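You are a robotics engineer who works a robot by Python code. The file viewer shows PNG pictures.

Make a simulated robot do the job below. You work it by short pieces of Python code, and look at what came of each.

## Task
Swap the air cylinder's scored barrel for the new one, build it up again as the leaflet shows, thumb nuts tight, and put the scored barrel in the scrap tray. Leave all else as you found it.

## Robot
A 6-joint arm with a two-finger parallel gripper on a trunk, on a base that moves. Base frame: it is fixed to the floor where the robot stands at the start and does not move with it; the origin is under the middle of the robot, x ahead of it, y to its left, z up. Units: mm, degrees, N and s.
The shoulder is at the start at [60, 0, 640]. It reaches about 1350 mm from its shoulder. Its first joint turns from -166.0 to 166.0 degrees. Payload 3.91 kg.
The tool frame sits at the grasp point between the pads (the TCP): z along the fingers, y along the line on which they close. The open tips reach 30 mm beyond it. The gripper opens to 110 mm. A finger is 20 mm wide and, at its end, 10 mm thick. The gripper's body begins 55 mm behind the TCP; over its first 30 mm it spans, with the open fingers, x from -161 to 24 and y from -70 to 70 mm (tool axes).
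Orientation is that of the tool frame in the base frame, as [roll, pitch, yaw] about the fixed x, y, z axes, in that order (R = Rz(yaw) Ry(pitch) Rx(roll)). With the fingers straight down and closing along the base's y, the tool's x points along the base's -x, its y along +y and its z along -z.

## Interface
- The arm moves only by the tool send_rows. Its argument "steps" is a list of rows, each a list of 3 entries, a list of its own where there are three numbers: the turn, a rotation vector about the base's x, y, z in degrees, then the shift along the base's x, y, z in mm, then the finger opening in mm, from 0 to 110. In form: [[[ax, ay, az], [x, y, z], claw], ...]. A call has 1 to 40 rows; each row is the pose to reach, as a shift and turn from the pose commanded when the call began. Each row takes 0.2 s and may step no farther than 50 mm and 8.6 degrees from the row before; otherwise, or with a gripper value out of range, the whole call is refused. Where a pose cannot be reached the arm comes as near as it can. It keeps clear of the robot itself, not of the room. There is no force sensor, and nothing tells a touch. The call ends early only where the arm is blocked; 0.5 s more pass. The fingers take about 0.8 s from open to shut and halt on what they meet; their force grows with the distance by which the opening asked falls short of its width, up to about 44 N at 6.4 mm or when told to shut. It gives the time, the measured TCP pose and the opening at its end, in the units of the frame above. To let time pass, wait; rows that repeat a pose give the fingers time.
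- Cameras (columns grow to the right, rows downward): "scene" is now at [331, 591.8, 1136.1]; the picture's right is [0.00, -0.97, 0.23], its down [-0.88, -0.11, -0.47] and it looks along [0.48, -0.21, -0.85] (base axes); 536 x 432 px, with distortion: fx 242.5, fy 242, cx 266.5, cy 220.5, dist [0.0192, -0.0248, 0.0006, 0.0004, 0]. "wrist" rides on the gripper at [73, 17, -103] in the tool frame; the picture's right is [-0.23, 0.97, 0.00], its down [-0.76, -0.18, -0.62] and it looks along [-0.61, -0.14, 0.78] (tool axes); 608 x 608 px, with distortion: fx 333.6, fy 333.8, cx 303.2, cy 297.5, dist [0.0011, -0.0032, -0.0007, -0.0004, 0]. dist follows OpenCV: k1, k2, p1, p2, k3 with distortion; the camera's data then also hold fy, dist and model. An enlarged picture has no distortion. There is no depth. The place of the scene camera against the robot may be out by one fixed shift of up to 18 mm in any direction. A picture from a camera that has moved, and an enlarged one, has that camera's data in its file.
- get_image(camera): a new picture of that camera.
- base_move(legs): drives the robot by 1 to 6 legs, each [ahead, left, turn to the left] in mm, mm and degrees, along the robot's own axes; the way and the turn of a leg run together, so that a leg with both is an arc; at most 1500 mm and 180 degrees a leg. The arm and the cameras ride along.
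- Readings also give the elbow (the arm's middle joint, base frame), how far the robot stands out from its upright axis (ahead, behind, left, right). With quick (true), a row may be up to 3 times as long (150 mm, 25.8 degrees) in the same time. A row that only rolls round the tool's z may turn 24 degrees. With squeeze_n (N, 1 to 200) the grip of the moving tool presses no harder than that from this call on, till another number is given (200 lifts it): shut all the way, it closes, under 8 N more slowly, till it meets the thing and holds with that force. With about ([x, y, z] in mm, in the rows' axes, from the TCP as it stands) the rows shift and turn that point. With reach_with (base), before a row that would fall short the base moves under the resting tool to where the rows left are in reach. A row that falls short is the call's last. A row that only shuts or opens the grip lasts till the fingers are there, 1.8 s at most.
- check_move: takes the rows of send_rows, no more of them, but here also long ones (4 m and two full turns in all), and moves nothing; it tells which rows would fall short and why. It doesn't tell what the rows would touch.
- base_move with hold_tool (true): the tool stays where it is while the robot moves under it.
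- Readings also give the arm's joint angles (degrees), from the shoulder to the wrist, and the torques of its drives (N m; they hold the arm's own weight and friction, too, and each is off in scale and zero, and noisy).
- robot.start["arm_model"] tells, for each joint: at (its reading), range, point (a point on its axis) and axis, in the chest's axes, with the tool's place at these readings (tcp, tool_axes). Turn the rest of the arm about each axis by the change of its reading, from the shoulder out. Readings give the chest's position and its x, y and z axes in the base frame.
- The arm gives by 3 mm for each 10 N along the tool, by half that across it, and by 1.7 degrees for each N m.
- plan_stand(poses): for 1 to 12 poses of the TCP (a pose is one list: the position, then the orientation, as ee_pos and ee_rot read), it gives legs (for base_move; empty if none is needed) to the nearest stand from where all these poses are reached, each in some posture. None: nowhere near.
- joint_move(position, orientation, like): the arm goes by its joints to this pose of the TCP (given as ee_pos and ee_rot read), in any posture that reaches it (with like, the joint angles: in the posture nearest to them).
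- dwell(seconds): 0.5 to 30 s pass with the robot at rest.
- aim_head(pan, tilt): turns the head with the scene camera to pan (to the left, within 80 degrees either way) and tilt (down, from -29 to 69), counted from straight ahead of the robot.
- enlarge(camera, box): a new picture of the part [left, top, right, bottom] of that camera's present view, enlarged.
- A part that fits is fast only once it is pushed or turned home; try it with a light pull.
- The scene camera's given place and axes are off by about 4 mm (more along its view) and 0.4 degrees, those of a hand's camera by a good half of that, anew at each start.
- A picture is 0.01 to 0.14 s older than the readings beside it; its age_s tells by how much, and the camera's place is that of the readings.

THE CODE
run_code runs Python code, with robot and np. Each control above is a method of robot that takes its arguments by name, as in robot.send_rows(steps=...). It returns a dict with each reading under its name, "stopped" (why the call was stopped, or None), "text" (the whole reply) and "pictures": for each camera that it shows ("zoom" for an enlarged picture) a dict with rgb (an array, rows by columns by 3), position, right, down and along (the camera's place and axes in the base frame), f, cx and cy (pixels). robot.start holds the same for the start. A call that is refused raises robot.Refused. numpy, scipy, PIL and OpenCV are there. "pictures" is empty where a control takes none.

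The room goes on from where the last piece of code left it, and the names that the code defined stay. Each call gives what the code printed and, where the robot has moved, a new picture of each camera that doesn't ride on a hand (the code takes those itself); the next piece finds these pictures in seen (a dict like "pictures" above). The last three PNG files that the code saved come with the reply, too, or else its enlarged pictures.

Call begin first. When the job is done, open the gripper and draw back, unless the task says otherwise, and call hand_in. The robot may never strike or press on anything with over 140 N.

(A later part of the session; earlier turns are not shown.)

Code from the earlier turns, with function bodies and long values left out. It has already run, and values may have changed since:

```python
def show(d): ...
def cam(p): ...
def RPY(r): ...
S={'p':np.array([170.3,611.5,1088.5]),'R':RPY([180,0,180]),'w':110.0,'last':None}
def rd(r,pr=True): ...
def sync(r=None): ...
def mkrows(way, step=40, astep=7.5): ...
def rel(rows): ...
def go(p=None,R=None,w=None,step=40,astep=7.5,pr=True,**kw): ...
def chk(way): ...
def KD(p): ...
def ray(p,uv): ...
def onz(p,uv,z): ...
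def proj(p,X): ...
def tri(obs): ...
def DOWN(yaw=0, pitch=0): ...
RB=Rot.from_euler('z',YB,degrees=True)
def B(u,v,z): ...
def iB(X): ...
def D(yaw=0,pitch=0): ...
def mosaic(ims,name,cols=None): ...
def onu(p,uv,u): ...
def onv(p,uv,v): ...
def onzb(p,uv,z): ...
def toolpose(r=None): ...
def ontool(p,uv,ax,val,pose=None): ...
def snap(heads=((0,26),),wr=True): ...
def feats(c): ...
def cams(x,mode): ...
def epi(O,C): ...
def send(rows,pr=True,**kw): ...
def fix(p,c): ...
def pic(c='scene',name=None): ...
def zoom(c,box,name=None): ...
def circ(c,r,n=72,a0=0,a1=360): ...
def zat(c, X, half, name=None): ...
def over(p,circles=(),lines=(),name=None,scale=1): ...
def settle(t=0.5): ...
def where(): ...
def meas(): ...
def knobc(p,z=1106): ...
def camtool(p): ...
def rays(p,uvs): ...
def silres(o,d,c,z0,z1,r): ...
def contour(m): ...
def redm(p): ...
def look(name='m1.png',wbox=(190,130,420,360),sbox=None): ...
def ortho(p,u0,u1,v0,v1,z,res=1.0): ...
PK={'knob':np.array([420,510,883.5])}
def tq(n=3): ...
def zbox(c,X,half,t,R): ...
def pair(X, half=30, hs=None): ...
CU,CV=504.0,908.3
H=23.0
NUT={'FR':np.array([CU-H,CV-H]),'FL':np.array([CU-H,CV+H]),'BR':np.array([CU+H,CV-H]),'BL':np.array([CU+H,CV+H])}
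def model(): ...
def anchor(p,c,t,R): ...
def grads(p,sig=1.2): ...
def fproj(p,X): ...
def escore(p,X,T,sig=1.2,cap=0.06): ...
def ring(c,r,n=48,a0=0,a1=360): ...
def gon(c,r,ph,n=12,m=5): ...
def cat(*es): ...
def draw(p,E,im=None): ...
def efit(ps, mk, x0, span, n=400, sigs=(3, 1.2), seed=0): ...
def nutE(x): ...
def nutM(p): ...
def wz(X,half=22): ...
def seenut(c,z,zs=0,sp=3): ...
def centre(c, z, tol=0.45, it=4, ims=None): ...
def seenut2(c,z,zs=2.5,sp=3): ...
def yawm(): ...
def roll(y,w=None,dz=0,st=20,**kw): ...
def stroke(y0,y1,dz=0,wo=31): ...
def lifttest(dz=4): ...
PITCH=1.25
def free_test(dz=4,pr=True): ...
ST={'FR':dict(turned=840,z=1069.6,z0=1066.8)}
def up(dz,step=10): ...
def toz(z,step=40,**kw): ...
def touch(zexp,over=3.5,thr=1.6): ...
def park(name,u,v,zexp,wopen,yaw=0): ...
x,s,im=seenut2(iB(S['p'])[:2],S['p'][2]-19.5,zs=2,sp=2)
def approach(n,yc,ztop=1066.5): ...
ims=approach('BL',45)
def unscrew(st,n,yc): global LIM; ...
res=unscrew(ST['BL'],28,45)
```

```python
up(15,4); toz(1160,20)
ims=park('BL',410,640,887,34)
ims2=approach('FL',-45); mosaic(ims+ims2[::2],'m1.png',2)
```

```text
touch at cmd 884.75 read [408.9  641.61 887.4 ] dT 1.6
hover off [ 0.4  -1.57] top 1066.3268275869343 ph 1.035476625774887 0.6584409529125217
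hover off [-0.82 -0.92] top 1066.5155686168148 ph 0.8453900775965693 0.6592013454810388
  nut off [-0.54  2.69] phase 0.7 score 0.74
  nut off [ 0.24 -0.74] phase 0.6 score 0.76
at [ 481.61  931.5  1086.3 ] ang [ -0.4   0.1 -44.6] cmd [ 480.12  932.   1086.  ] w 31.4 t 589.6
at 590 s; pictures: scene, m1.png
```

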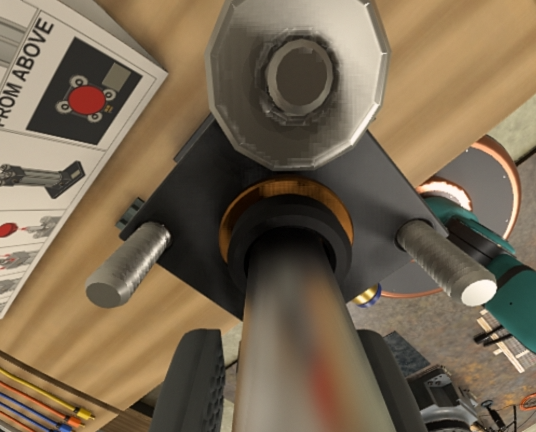

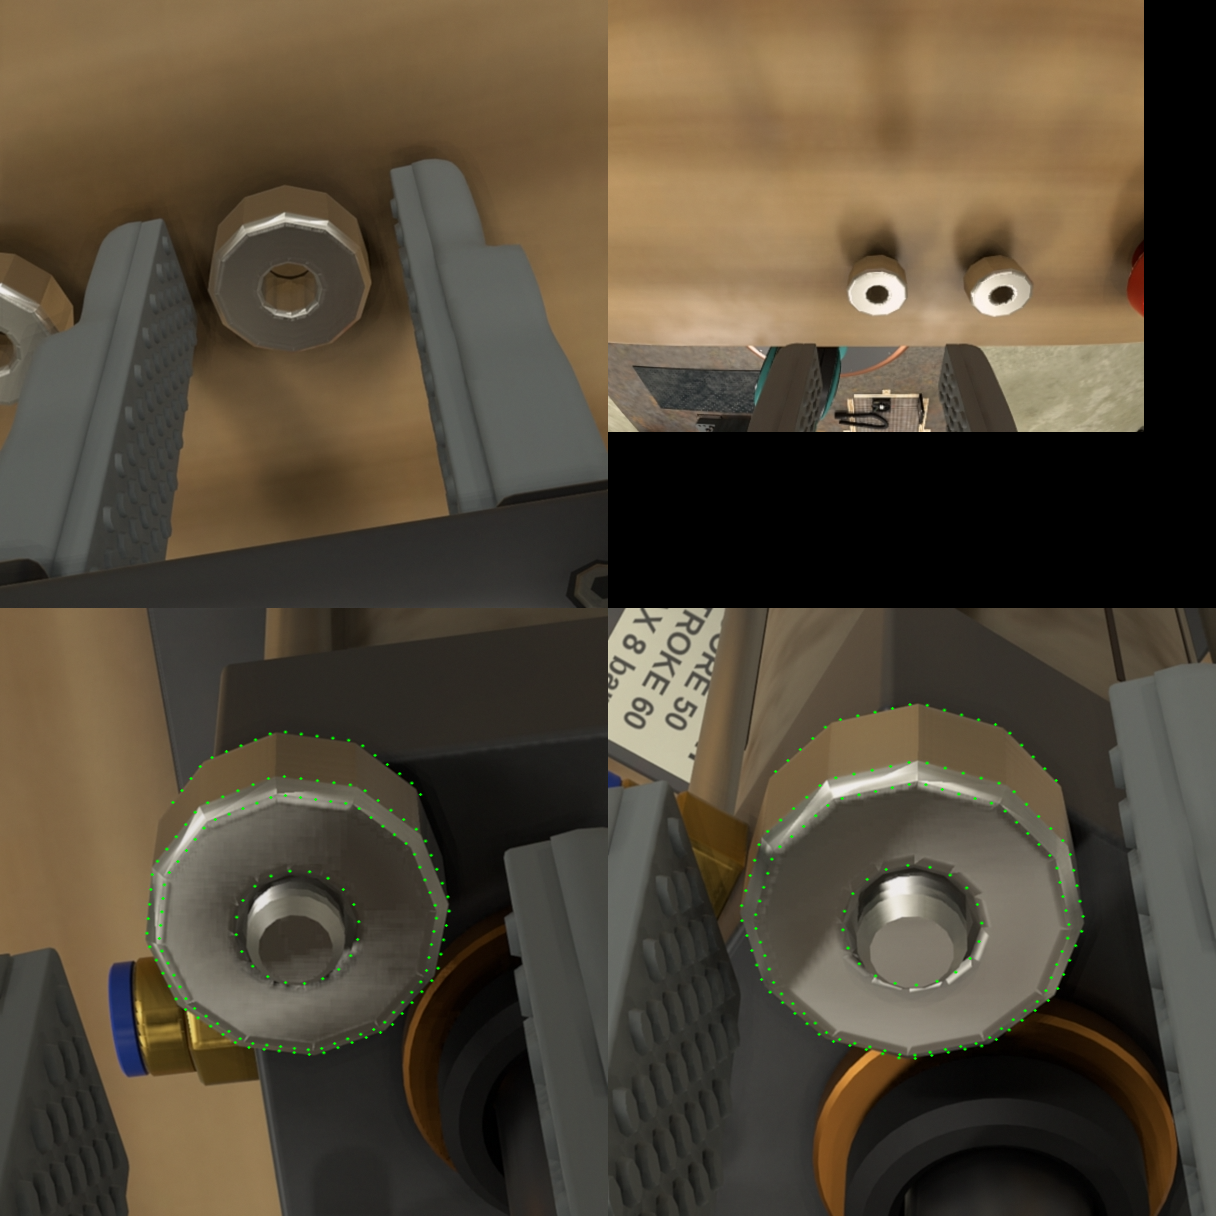

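```python
ST['FL']=dict(turned=0,z=1066.6,z0=1066.6)
res=unscrew(ST['FL'],28,-45); print(res); mosaic(LIM,'m1.png')
```

```text
turned 0 off [ 0.68 -1.19] top 1066.4 exp 1066.6 ph 0.8 s 0.6 t 591.0
    4 -0.2 0.07 23.4;    9 0.1 0.14 23.0;    14 0.4 0.12 22.2;    19 -0.5 -0.28 22.1;    24 -0.5 -0.36 22.2;    29 -0.1 -0.14 22.2;    34 0.2 -0.04 22.2;    39 0.1 0.0 22.2;
turned 234 off [ 0.86 -1.16] top 1067.3 exp 1067.4 ph 5.8 s 0.61 t 619.2
turned 468 off [ 0.46 -0.06] top 1068.1 exp 1068.2 ph 27.1 s 0.59 t 634.3
turned 702 off [ 0.12 -0.  ] top 1068.8 exp 1069.0 ph 20.0 s 0.61 t 648.6
turned 936 off [-0.16 -0.21] top 1068.9 exp 1069.8 ph 6.9 s 0.61 t 663.0
turned 1170 off [-0.83 -0.76] top 1070.7 exp 1070.7 ph 2.4 s 0.61 t 677.4
   lift dT -4.2 dz 0.0 
turned 1404 off [1.33 0.36] top 1071.0 exp 1071.5 ph 17.5 s 0.64 t 693.7
   lift dT -2.5 dz 7.2 FREE
free
at 699 s; pictures: scene, m1.png
```

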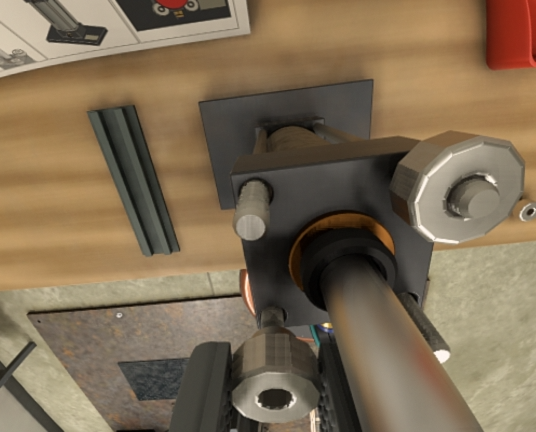

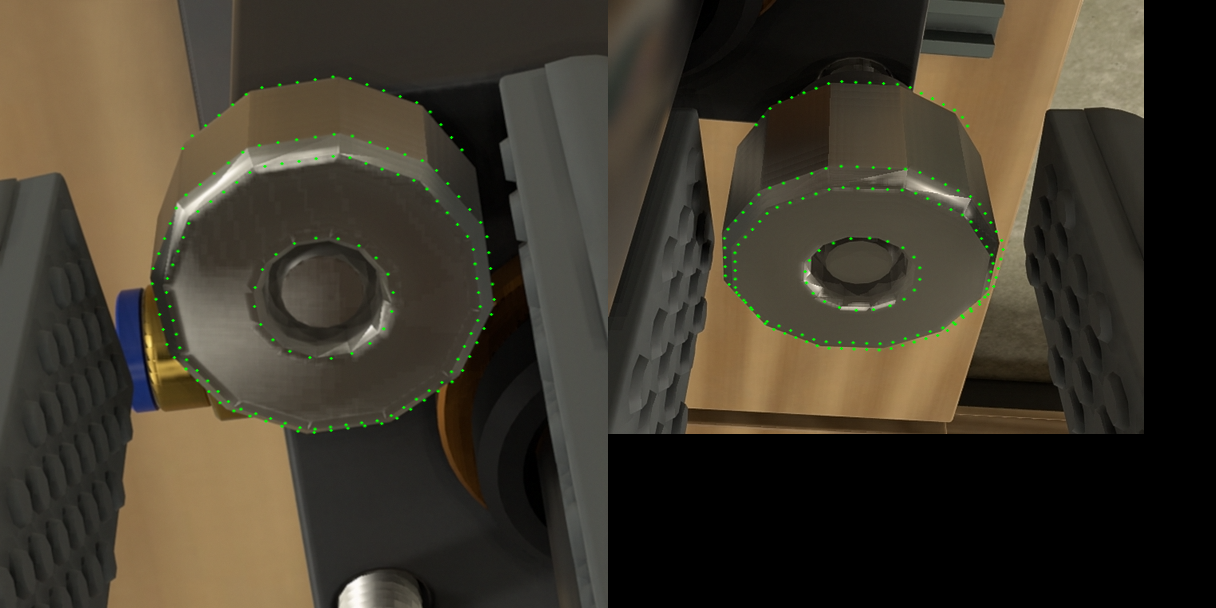

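```python
up(15,4); toz(1160,20)
ims=park('FL',410,690,887,34)
ims2=approach('BR',-45)
ST['BR']=dict(turned=0,z=1066.8,z0=1066.8)
res=unscrew(ST['BR'],28,-45); print(res); mosaic(ims+LIM,'m1.png',2)
```

```text
touch at cmd 884.75 read [409.66 690.8  887.1 ] dT 3.3
hover off [-0.04 -2.32] top 1065.7250531905477 ph 1.069557719275041 0.6887429813953625
hover off [ 0.54 -0.16] top 1065.8622237475108 ph 0.6559808728989296 0.6848449991769177
  nut off [0.18 0.49] phase 27.8 score 0.39
at [ 527.14  886.5  1087.6 ] ang [ -0.4  -0.2 -44.7] cmd [ 526.96  883.45 1086.  ] w 31.0 t 730.3
turned 0 off [1.04 0.89] top 1066.1 exp 1066.8 ph 1.0 s 0.6 t 731.7
    4 -0.0 -0.0 23.2;    9 0.0 0.16 23.0;    14 0.1 0.06 22.2;    19 -0.4 -0.18 22.2;    24 -0.3 -0.15 22.2;    29 -0.2 -0.22 22.2;    34 -0.1 -0.15 22.2;    39 0.0 -0.06 22.2;
turned 234 off [ 0.82 -0.36] top 1067.2 exp 1067.6 ph 7.9 s 0.63 t 759.4
turned 468 off [-0.53 -0.04] top 1067.6 exp 1068.4 ph 26.0 s 0.6 t 774.0
turned 702 off [ 0.16 -0.23] top 1068.2 exp 1069.2 ph 17.4 s 0.63 t 788.1
turned 936 off [0.19 0.65] top 1069.3 exp 1070.0 ph 6.1 s 0.61 t 803.3
turned 1170 off [ 0.57 -0.21] top 1069.4 exp 1070.9 ph 21.6 s 0.59 t 818.3
   lift dT -7.4 dz 0.0 
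turned 1404 off [0.8  0.25] top 1070.7 exp 1071.7 ph 6.6 s 0.62 t 835.1
   lift dT -4.8 dz 0.0 
   lift dT 0.6 dz 5.8 FREE
free
at 848 s; pictures: scene, m1.png
```

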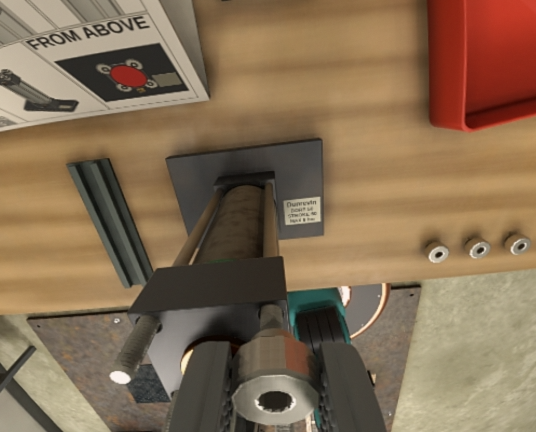

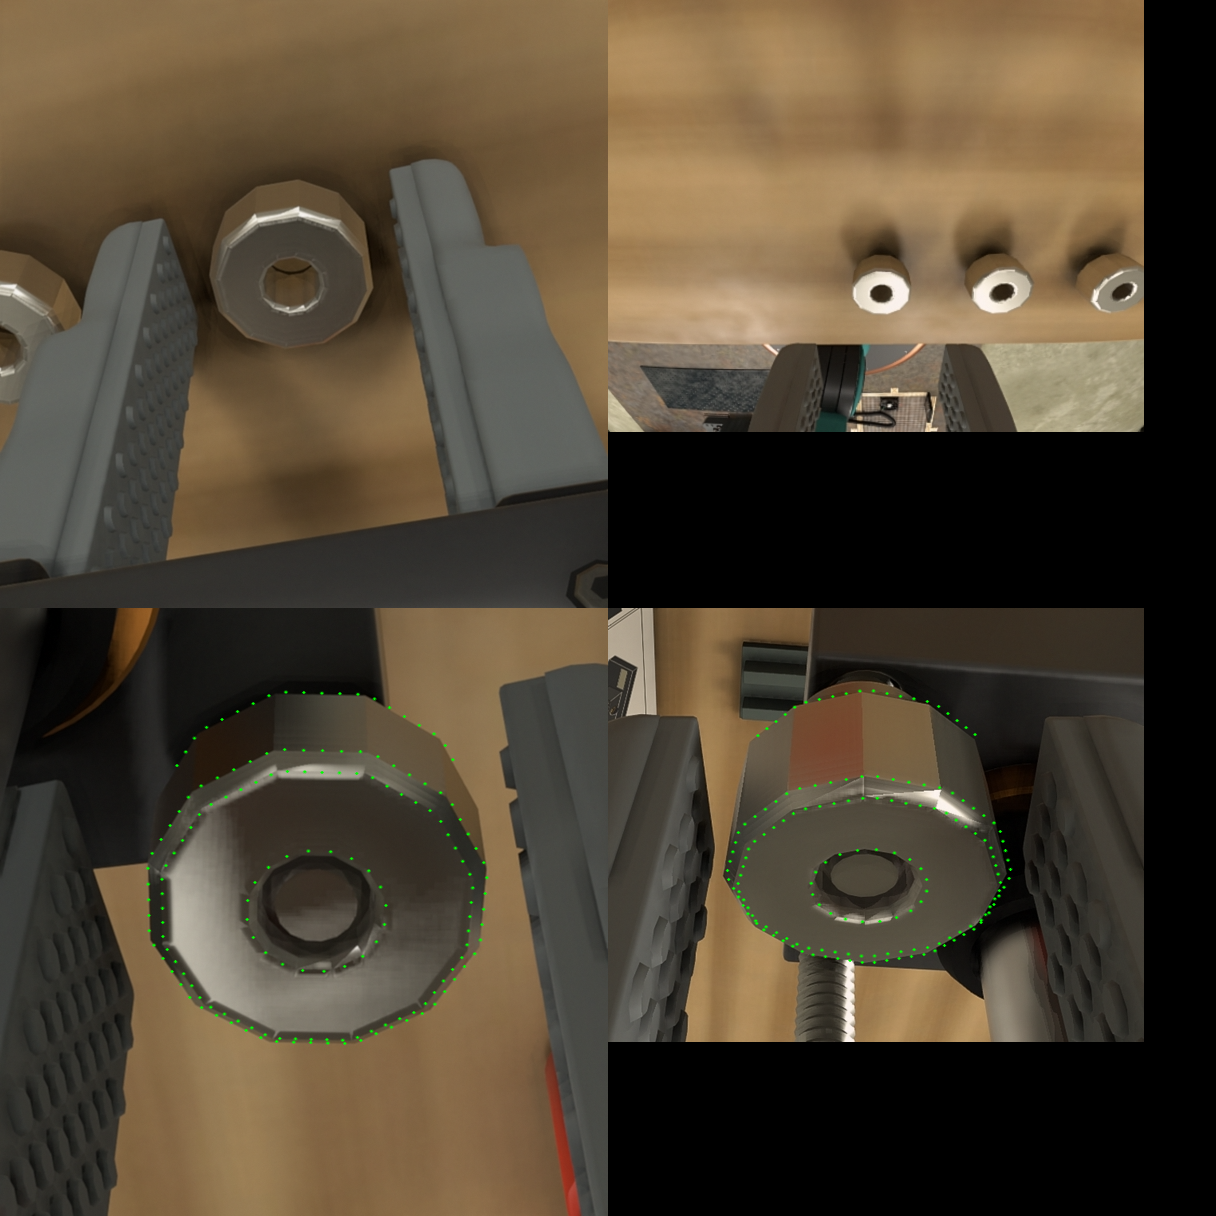

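```python
up(15,4); toz(1160,20)
ims=park('BR',410,740,887,34)
toz(1160); go(B(CU,CV-0.7,1160),D(0),w=40,pr=False); toz(1110,15); settle(); where()
a,b=pair((CU,CV,1055),42,45)
def capE(x,z=1049.3,hw=29.5):
    u,v,ang=x[:3]; X,T=gon((u,v,z),hw*2**.5,45+ang,4,14); return X,T
def tipsE(x,z=1070,r=2.85):
    u,v,ang=x[:3]; c,s=np.cos(np.radians(ang)),np.sin(np.radians(ang))
    return cat(*[ring((u+H*(c*i-s*j),v+H*(s*i+c*j),z),r,16) for i in (-1,1) for j in (-1,1)])
E=cat(capE((CU,CV,0)),tipsE((CU,CV,0)),ring((CU,CV,1062.5),11.5),ring((CU,CV,1052.6),15))
mosaic(ims+[draw(a,E),draw(b,E)],'m1.png',2)
```

```text
touch at cmd 883.5 read [410.9  741.35 886.8 ] dT 2.3
at [ 503.94  908.89 1110.4 ] ang [-0.3 -0.1  0. ] cmd [ 504.   907.6 1110. ] w 40.1 t 873.8
at 874 s; pictures: scene, m1.png
```

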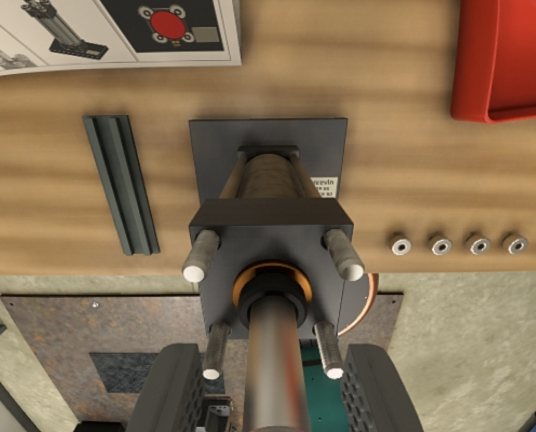

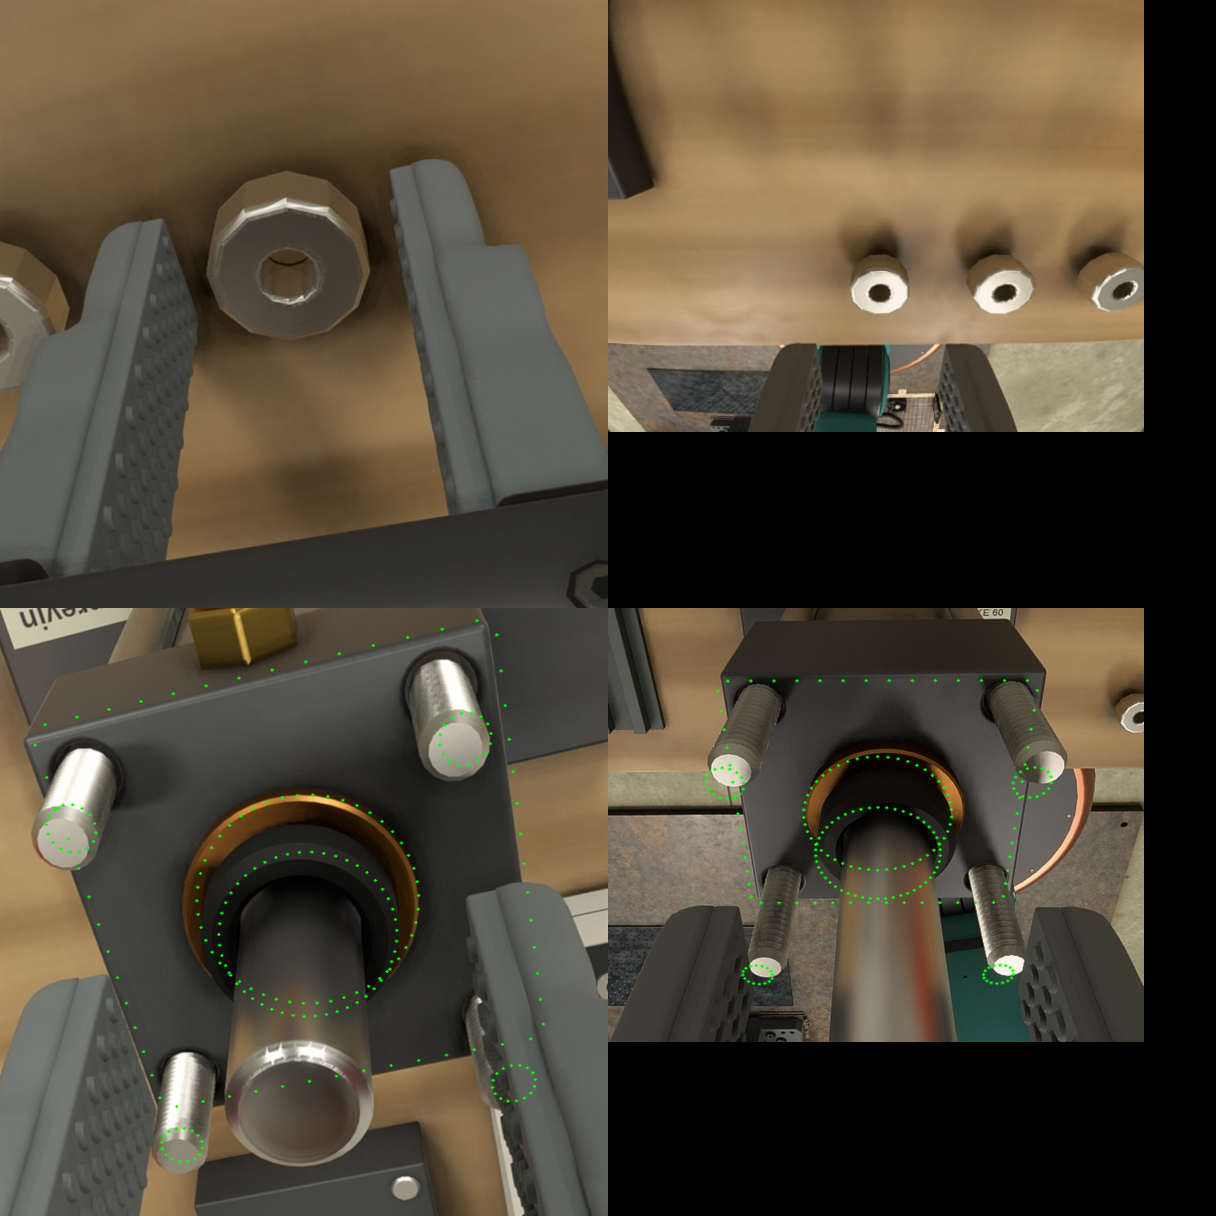

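```python
def tipsE(x,r=2.85,h=None):
    u,v,z,ang=x[:4]; h=h or H; c,s=np.cos(np.radians(ang)),np.sin(np.radians(ang))
    return cat(*[ring((u+h*(c*i-s*j),v+h*(s*i+c*j),z),r,16) for i in (-1,1) for j in (-1,1)])
x,s=efit([a,b],lambda x:tipsE(x,x[4],x[5]),[CU,CV-1,1070,0,2.85,23],[2,2,2,1,.3,.4],n=3000); print('tips',x,s); xt=x
x2,s=efit([a,b],lambda x:capE(x,x[3],x[4]),[x[0],x[1],0,1049.3,29.5],[1,1,1,2,1],n=1000); print('cap',x2,s)
x3,s=efit([a,b],lambda x:cat(ring(x[:3],x[3]),ring(x[:3],x[4])),[x[0],x[1],1062,11.5,9],[1,1,2,1,.8],n=1000); print('wiper',x3,s)
x4,s=efit([a,b],lambda x:ring(x[:3],x[3]),[x[0],x[1],1050,15],[1,1,2,.6],n=1000); print('bush',x4,s)
x5,s=efit([a],lambda x:ring(x[:3],x[3]),[x[0],x[1],1102,6.6],[1.5,1.5,0,.6],n=1000); print('rod',x5,s)
E=cat(tipsE(x,x[4],x[5]),capE(x2,x2[3],x2[4]),ring(x3[:3],x3[3]),ring(x3[:3],x3[4]),ring(x4[:3],x4[3]),ring(x5[:3],x5[3]))
a3,b3=pair((CU,CV,1055),22,22)
mosaic([draw(a,E),draw(b,E),a3['rgb'],b3['rgb']],'m1.png',2)
```

```text
tips [ 505.72  907.01 1069.31    0.52    2.97   23.28] 0.7961955128515741
cap [ 505.05  907.3     0.53 1048.88   29.64] 0.6667850020351305
wiper [ 504.8   906.97 1062.29   11.51    9.41] 0.5927864435449016
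bush [ 504.6   907.1  1052.11   15.83] 0.7177916997128367
rod [ 504.92  906.88 1102.      6.63] 0.8005642475568137
at 874 s; pictures: m1.png
```

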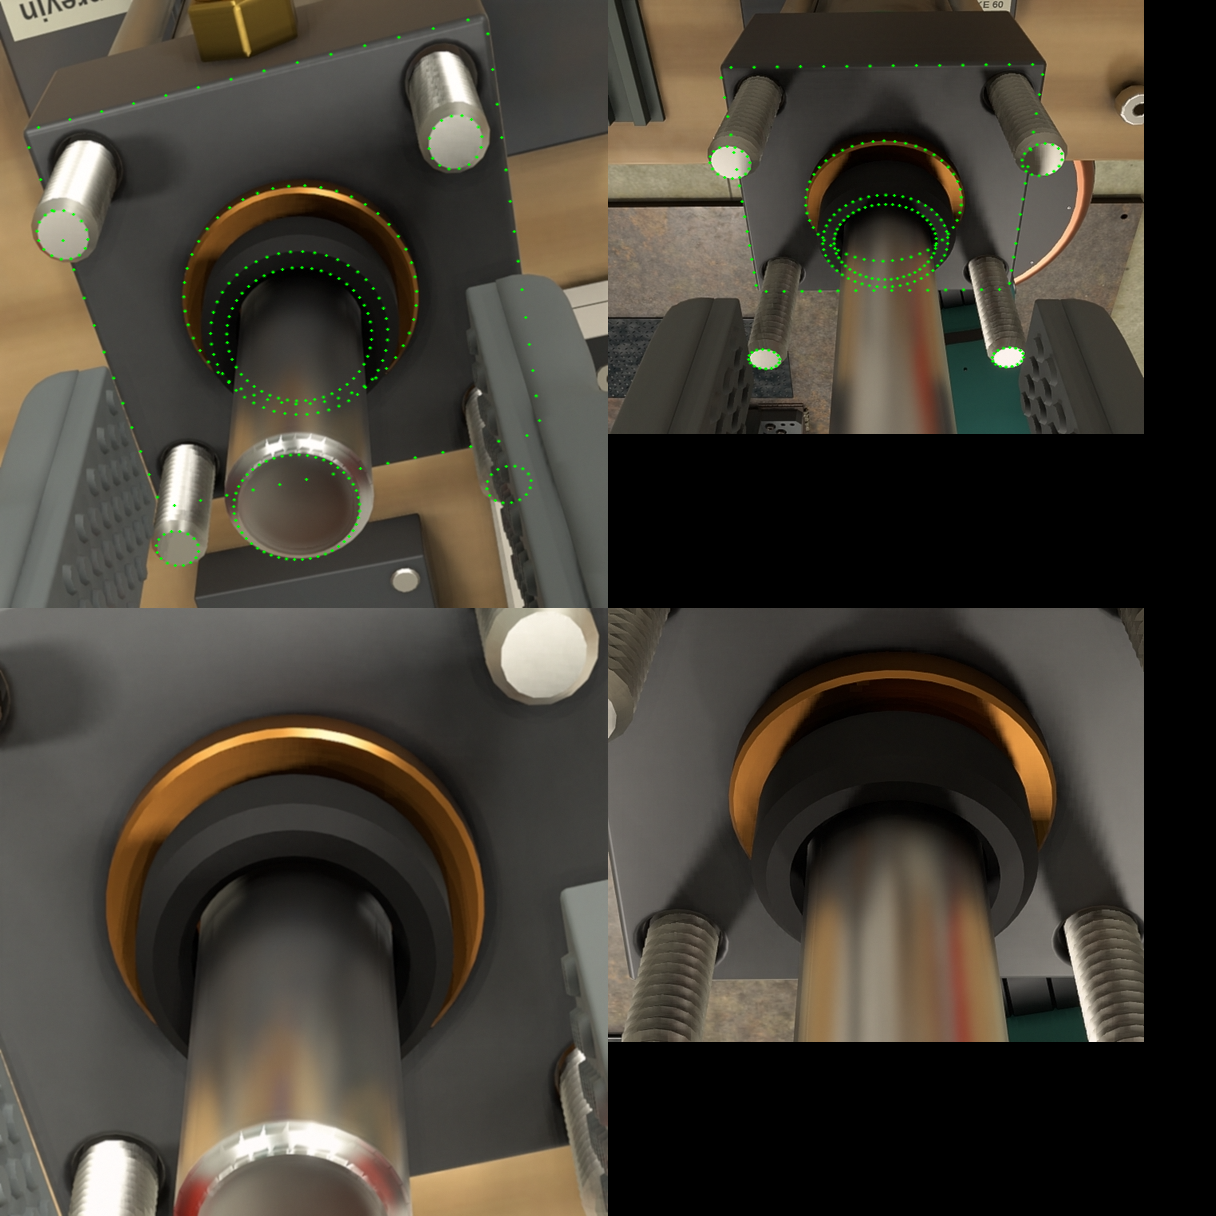

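```python
H=23.25
for p in (a,b):
    x,s=efit([p],lambda x:tipsE(x,3.0),[505.5,907,1069.3,.5],[1.5,1.5,1.5,1],n=1000); print(x,s)
    x,s=efit([p],lambda x:cat(tipsE(x,3.0),capE((x[0],x[1],x[3]),x[2]-20.4,29.6)),[505.5,907,1069.3,.5],[1.5,1.5,1.5,1],n=1000); print(x,s)
def seetips(c=None,sp=2.5,use=(0,1),half=42,zs=2):
    c=(CU,CV) if c is None else c
    ps=pair((c[0],c[1],1066),half,half+3); x,s=efit([ps[i] for i in use],lambda x:tipsE(x,3.0),[c[0],c[1],1069.5,.5],[sp,sp,zs,1.2],n=2500)
    return x,s,[draw(p,tipsE(x,3.0)) for p in ps]
def shift(e,g=1.0):
    go(S['p']+RB.apply([g*e[0],g*e[1],0]),pr=False); settle()
shift([0.9,-0.5]); go(w=34,pr=False); toz(1084,8); settle(); where()
a,b=pair((CU,CV,1058),24,24)
x3,s=efit([a,b],lambda x:cat(ring(x[:3],11.5),ring(x[:3],9.4)),[*iB(S['p'])[:2],1062],[2,2,2],n=1000); print('wiper',x3-[*iB(S['p'])[:2],0],s)
mosaic([draw(p,cat(ring(x3,11.5),ring(x3,9.4))) for p in (a,b)],'m1.png')
```

```text
[ 505.68  907.13 1069.43    0.63] 0.6856428427975637
[ 505.71  907.1  1069.2     0.76] 0.5955178713684798
[ 505.97  906.79 1069.56    0.47] 0.9627777858069941
[ 506.14  906.94 1069.8     0.33] 0.7652211421239117
at [ 505.35  908.22 1084.3 ] ang [-0.3  0.   0.1] cmd [ 504.9  907.1 1084. ] w 34.3 t 877.2
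wiper [  -1.59   -0.49 1061.95] 0.46004404582726793
at 877 s; pictures: scene, m1.png
```

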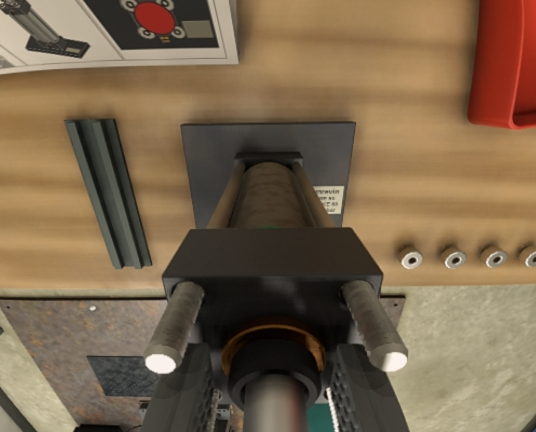

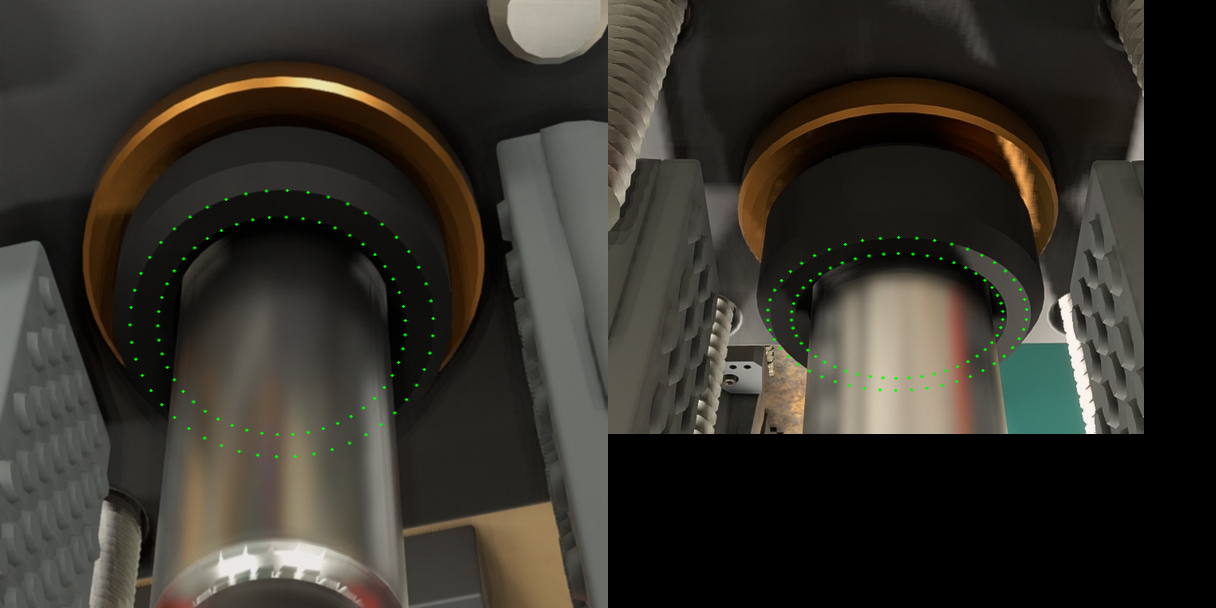

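```python
shift([-1.3,-0.3])
go(w=0,pr=False,squeeze_n=25); settle(); where(); T0=tq(2)
def inhand(name=None,half=26,dz=-24):
    c=iB(S['p']); a,b=pair((c[0],c[1],c[2]+dz),half,half)
    if name: mosaic([a['rgb'],b['rgb']],name)
    return a,b
W0=inhand(); ims=[W0[0]['rgb'],W0[1]['rgb']]
for dz in (3,4,6):
    up(dz,3); T=tq(2); print(S['p'][2],meas(),T-T0)
W1_=inhand(); mosaic(ims+[p['rgb'] for p in W1_],'m1.png',2)
```

```text
at [ 504.35  908.07 1085.3 ] ang [0.  0.1 0.1] cmd [ 503.6  906.8 1084. ] w 25.1 t 879.7
1087.0 [ 502.92  908.84 1086.3 ] [-0.58 -0.29 -0.48  0.28  0.01  0.05 -0.03]
1091.0 [ 502.3   906.82 1092.4 ] [-0.62  0.61 -0.31 -0.19 -0.06 -0.04  0.02]
1097.0 [ 503.85  907.22 1099.1 ] [-0.45  0.36 -0.57  0.18 -0.09  0.03 -0.08]
at 886 s; pictures: scene, m1.png
```

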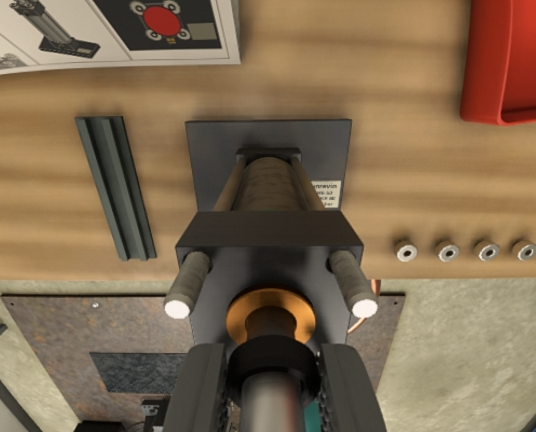

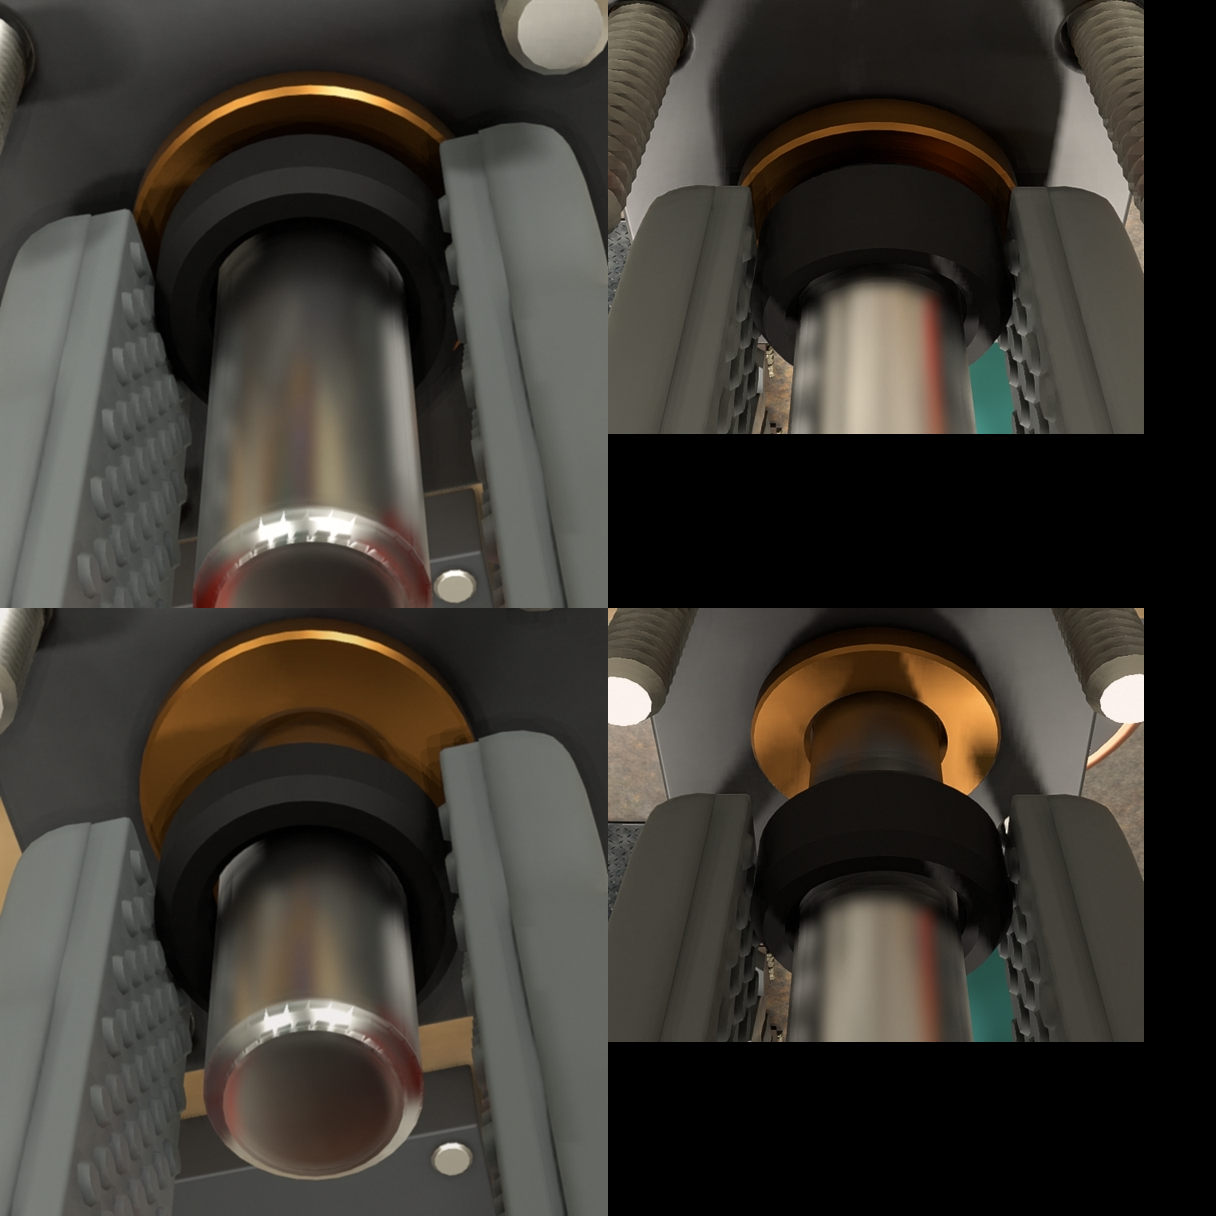

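```python
toz(1140,5); settle(); WH=inhand(); toz(1160)
ims=park('wiper',468,715,881.5,36)
mosaic([p['rgb'] for p in WH]+ims,'m1.png',2)
```

```text
touch at cmd 878.0 read [468.67 716.46 880.7 ] dT 3.5
at 909 s; pictures: scene, m1.png
```

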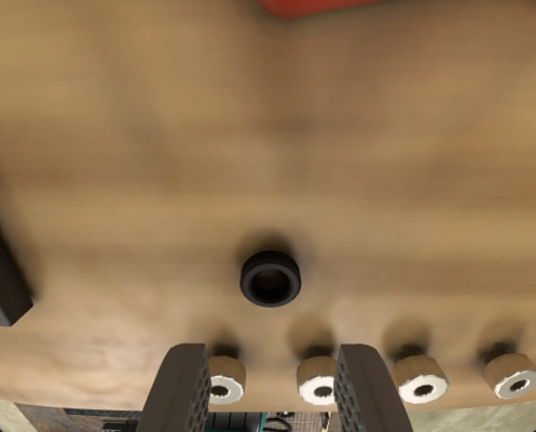

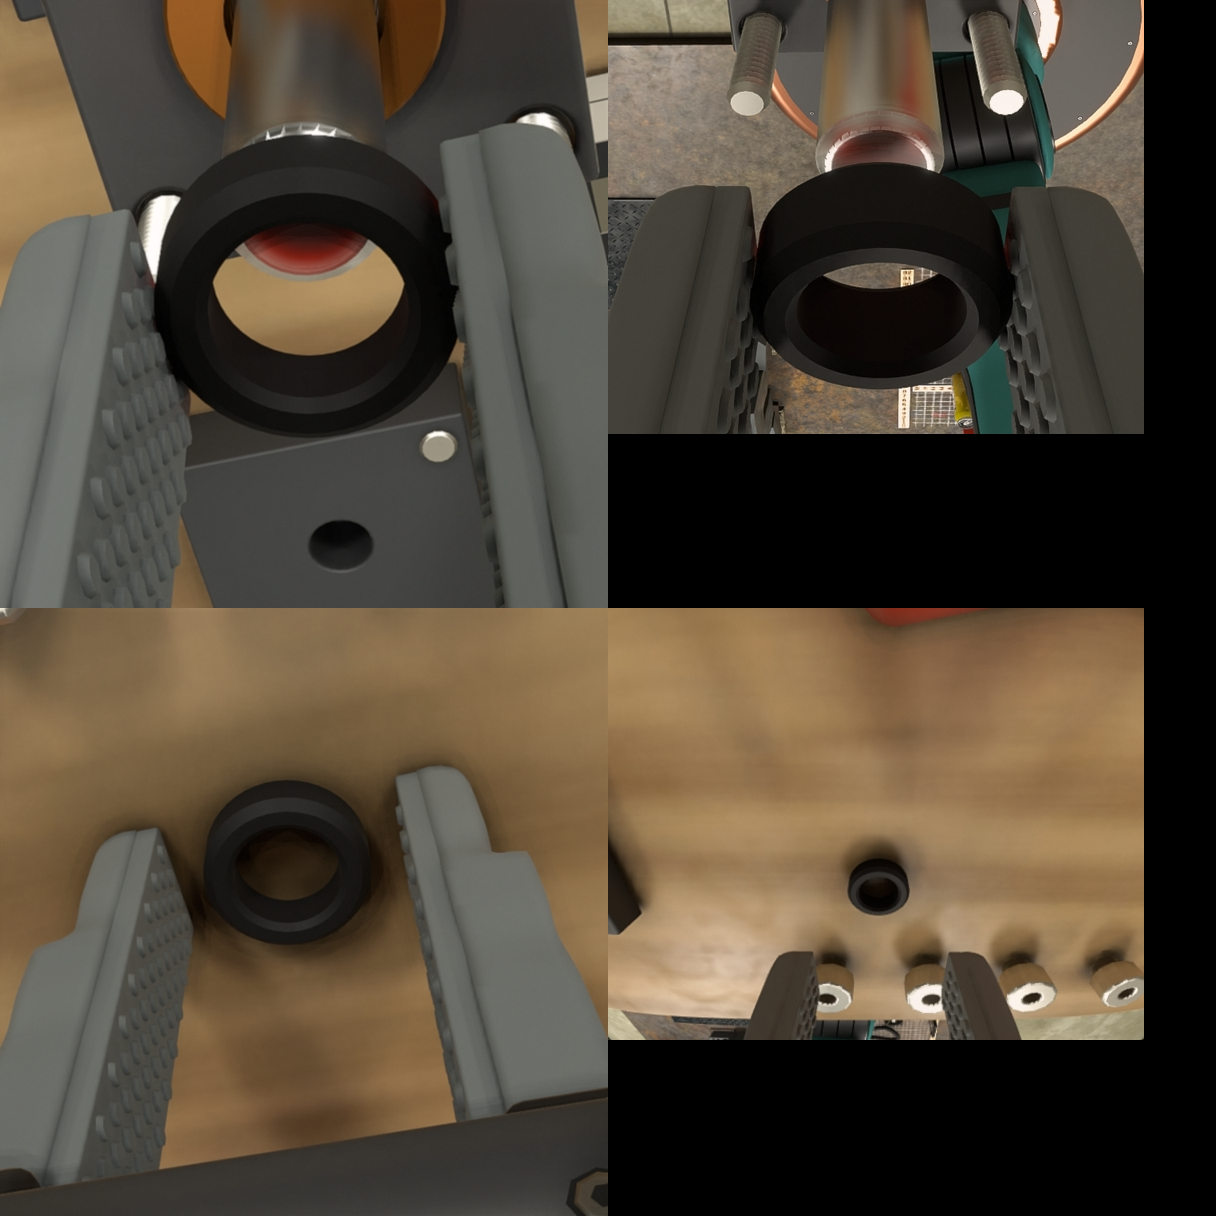

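```python
def overcyl(w,z=1110,yaw=0,c=None):
    c=(CU,CV-0.8) if c is None else c
    toz(max(1160,S['p'][2])); go(B(c[0],c[1],S['p'][2]),D(yaw),w=w,pr=False); toz(z,15); settle()
overcyl(42)
x,s,im=seetips(); e=x[:2]-iB(S['p'])[:2]; print(x,e,s); shift(e,0.7)
z=touch(1079,over=4.5,thr=1.5)
toz(z+1.6); settle(); where()
def bushE(x): return cat(ring((x[0],x[1],x[2]),15.2),ring((x[0],x[1],x[2]-0.8),16))
a,b=pair((CU,CV,1052),28,28)
x4,s=efit([a,b],bushE,[*iB(S['p'])[:2],1053],[2,2,2.5],n=1000); print('bush',x4-iB(S['p']),s)
mosaic([draw(p,bushE(x4)) for p in (a,b)],'m1.png')
```

```text
[ 504.7   905.73 1067.46    0.62] [ 0.7  -1.77] 0.8343436478925257
  touch at cmd 1075.5 read [ 503.82  909.38 1080.9 ] dT 2.4
at [ 503.82  908.96 1081.  ] ang [0.1 0.  0. ] cmd [ 504.49  906.26 1077.1 ] w 42.0 t 927.8
bush [ -0.16  -0.47 -25.58] 0.5461780704561828
at 928 s; pictures: scene, m1.png
```

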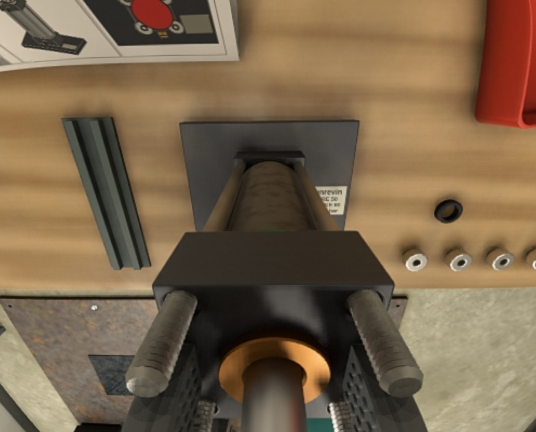

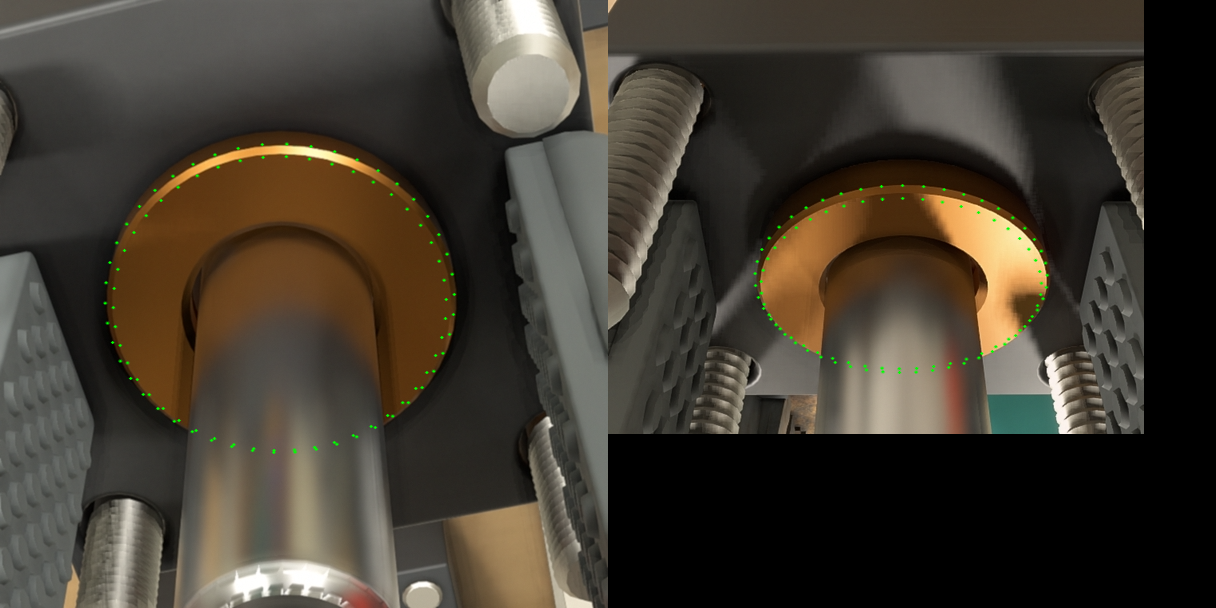

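```python
up(1.2); go(w=0,pr=False,squeeze_n=30); settle(); where(); T0=tq(2)
B0=inhand(); ims=[B0[0]['rgb'],B0[1]['rgb']]
for dz in (3,3,4,5):
    up(dz,3); T=tq(2); print(S['p'][2],meas(),T-T0,S['last']['width'])
    if T[3]-T0[3]<-9: break
B1=inhand(); mosaic(ims+[p['rgb'] for p in B1],'m1.png',2)
```

```text
at [ 504.87  907.68 1079.3 ] ang [0.1 0.1 0. ] cmd [ 504.49  906.26 1078.3 ] w 31.1 t 930.0
1081.3 [ 505.21  905.91 1084.4 ] [ 0.9  -0.64  0.   -1.78 -0.11  0.07  0.02] 31.1
1084.3 [ 504.11  908.62 1084.6 ] [ 0.26 -1.07  0.37 -1.85 -0.04  0.07  0.04] 31.1
1088.3 [ 504.65  907.73 1090.2 ] [ 0.47 -0.48  0.3  -1.27 -0.08  0.   -0.14] 31.1
1093.3 [ 504.29  906.3  1097.  ] [-0.16 -0.7  -0.01 -1.31  0.2   0.06 -0.05] 31.1
at 938 s; pictures: scene, m1.png
```

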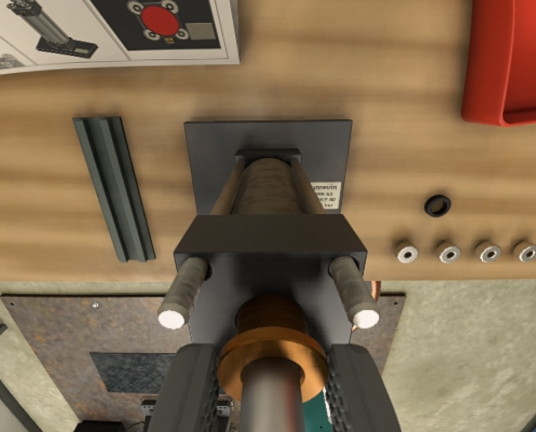

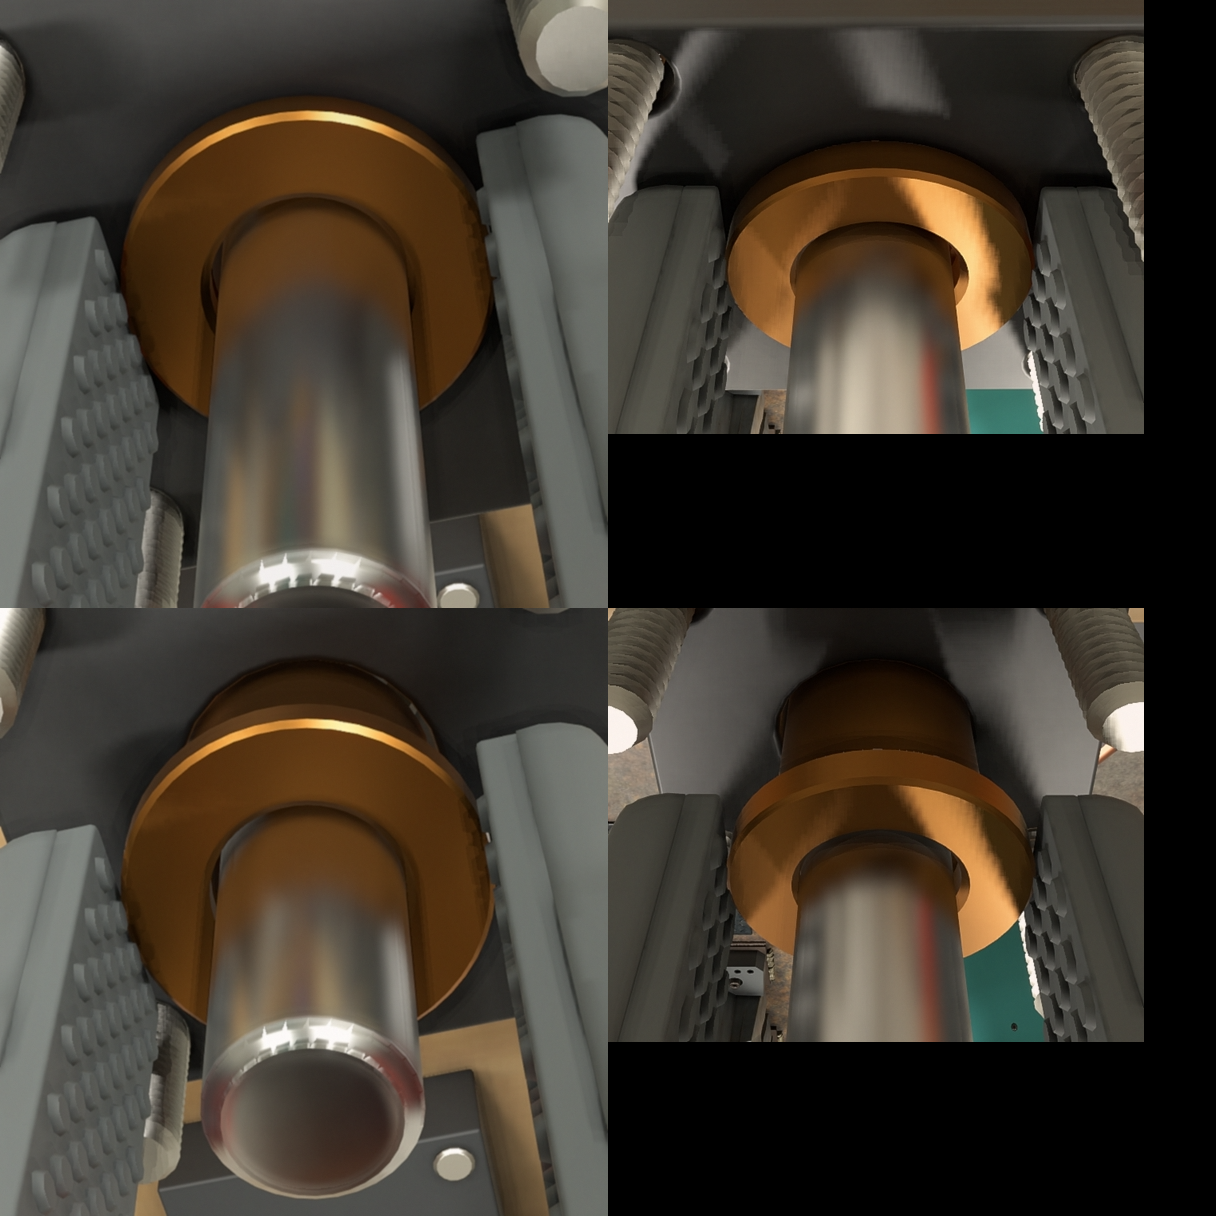

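```python
toz(1130,5); settle(); m=pic('scene'); toz(1180,5); settle(); where()
a,b=inhand(half=30,dz=-35)
c=iB(S['p'])
x4,s=efit([a,b],bushE,[c[0],c[1],c[2]-26],[2,2,2.5],n=1000); print('bush',x4-c,s)
mosaic([draw(p,bushE(x4)) for p in (a,b)]+[m['rgb']],'m1.png')
```

```text
at [ 504.55  906.88 1182.9 ] ang [0.  0.1 0. ] cmd [ 504.49  906.26 1180.  ] w 31.1 t 943.4
bush [ -0.32  -0.14 -25.82] 0.6645386172345316
at 943 s; pictures: scene, m1.png
```

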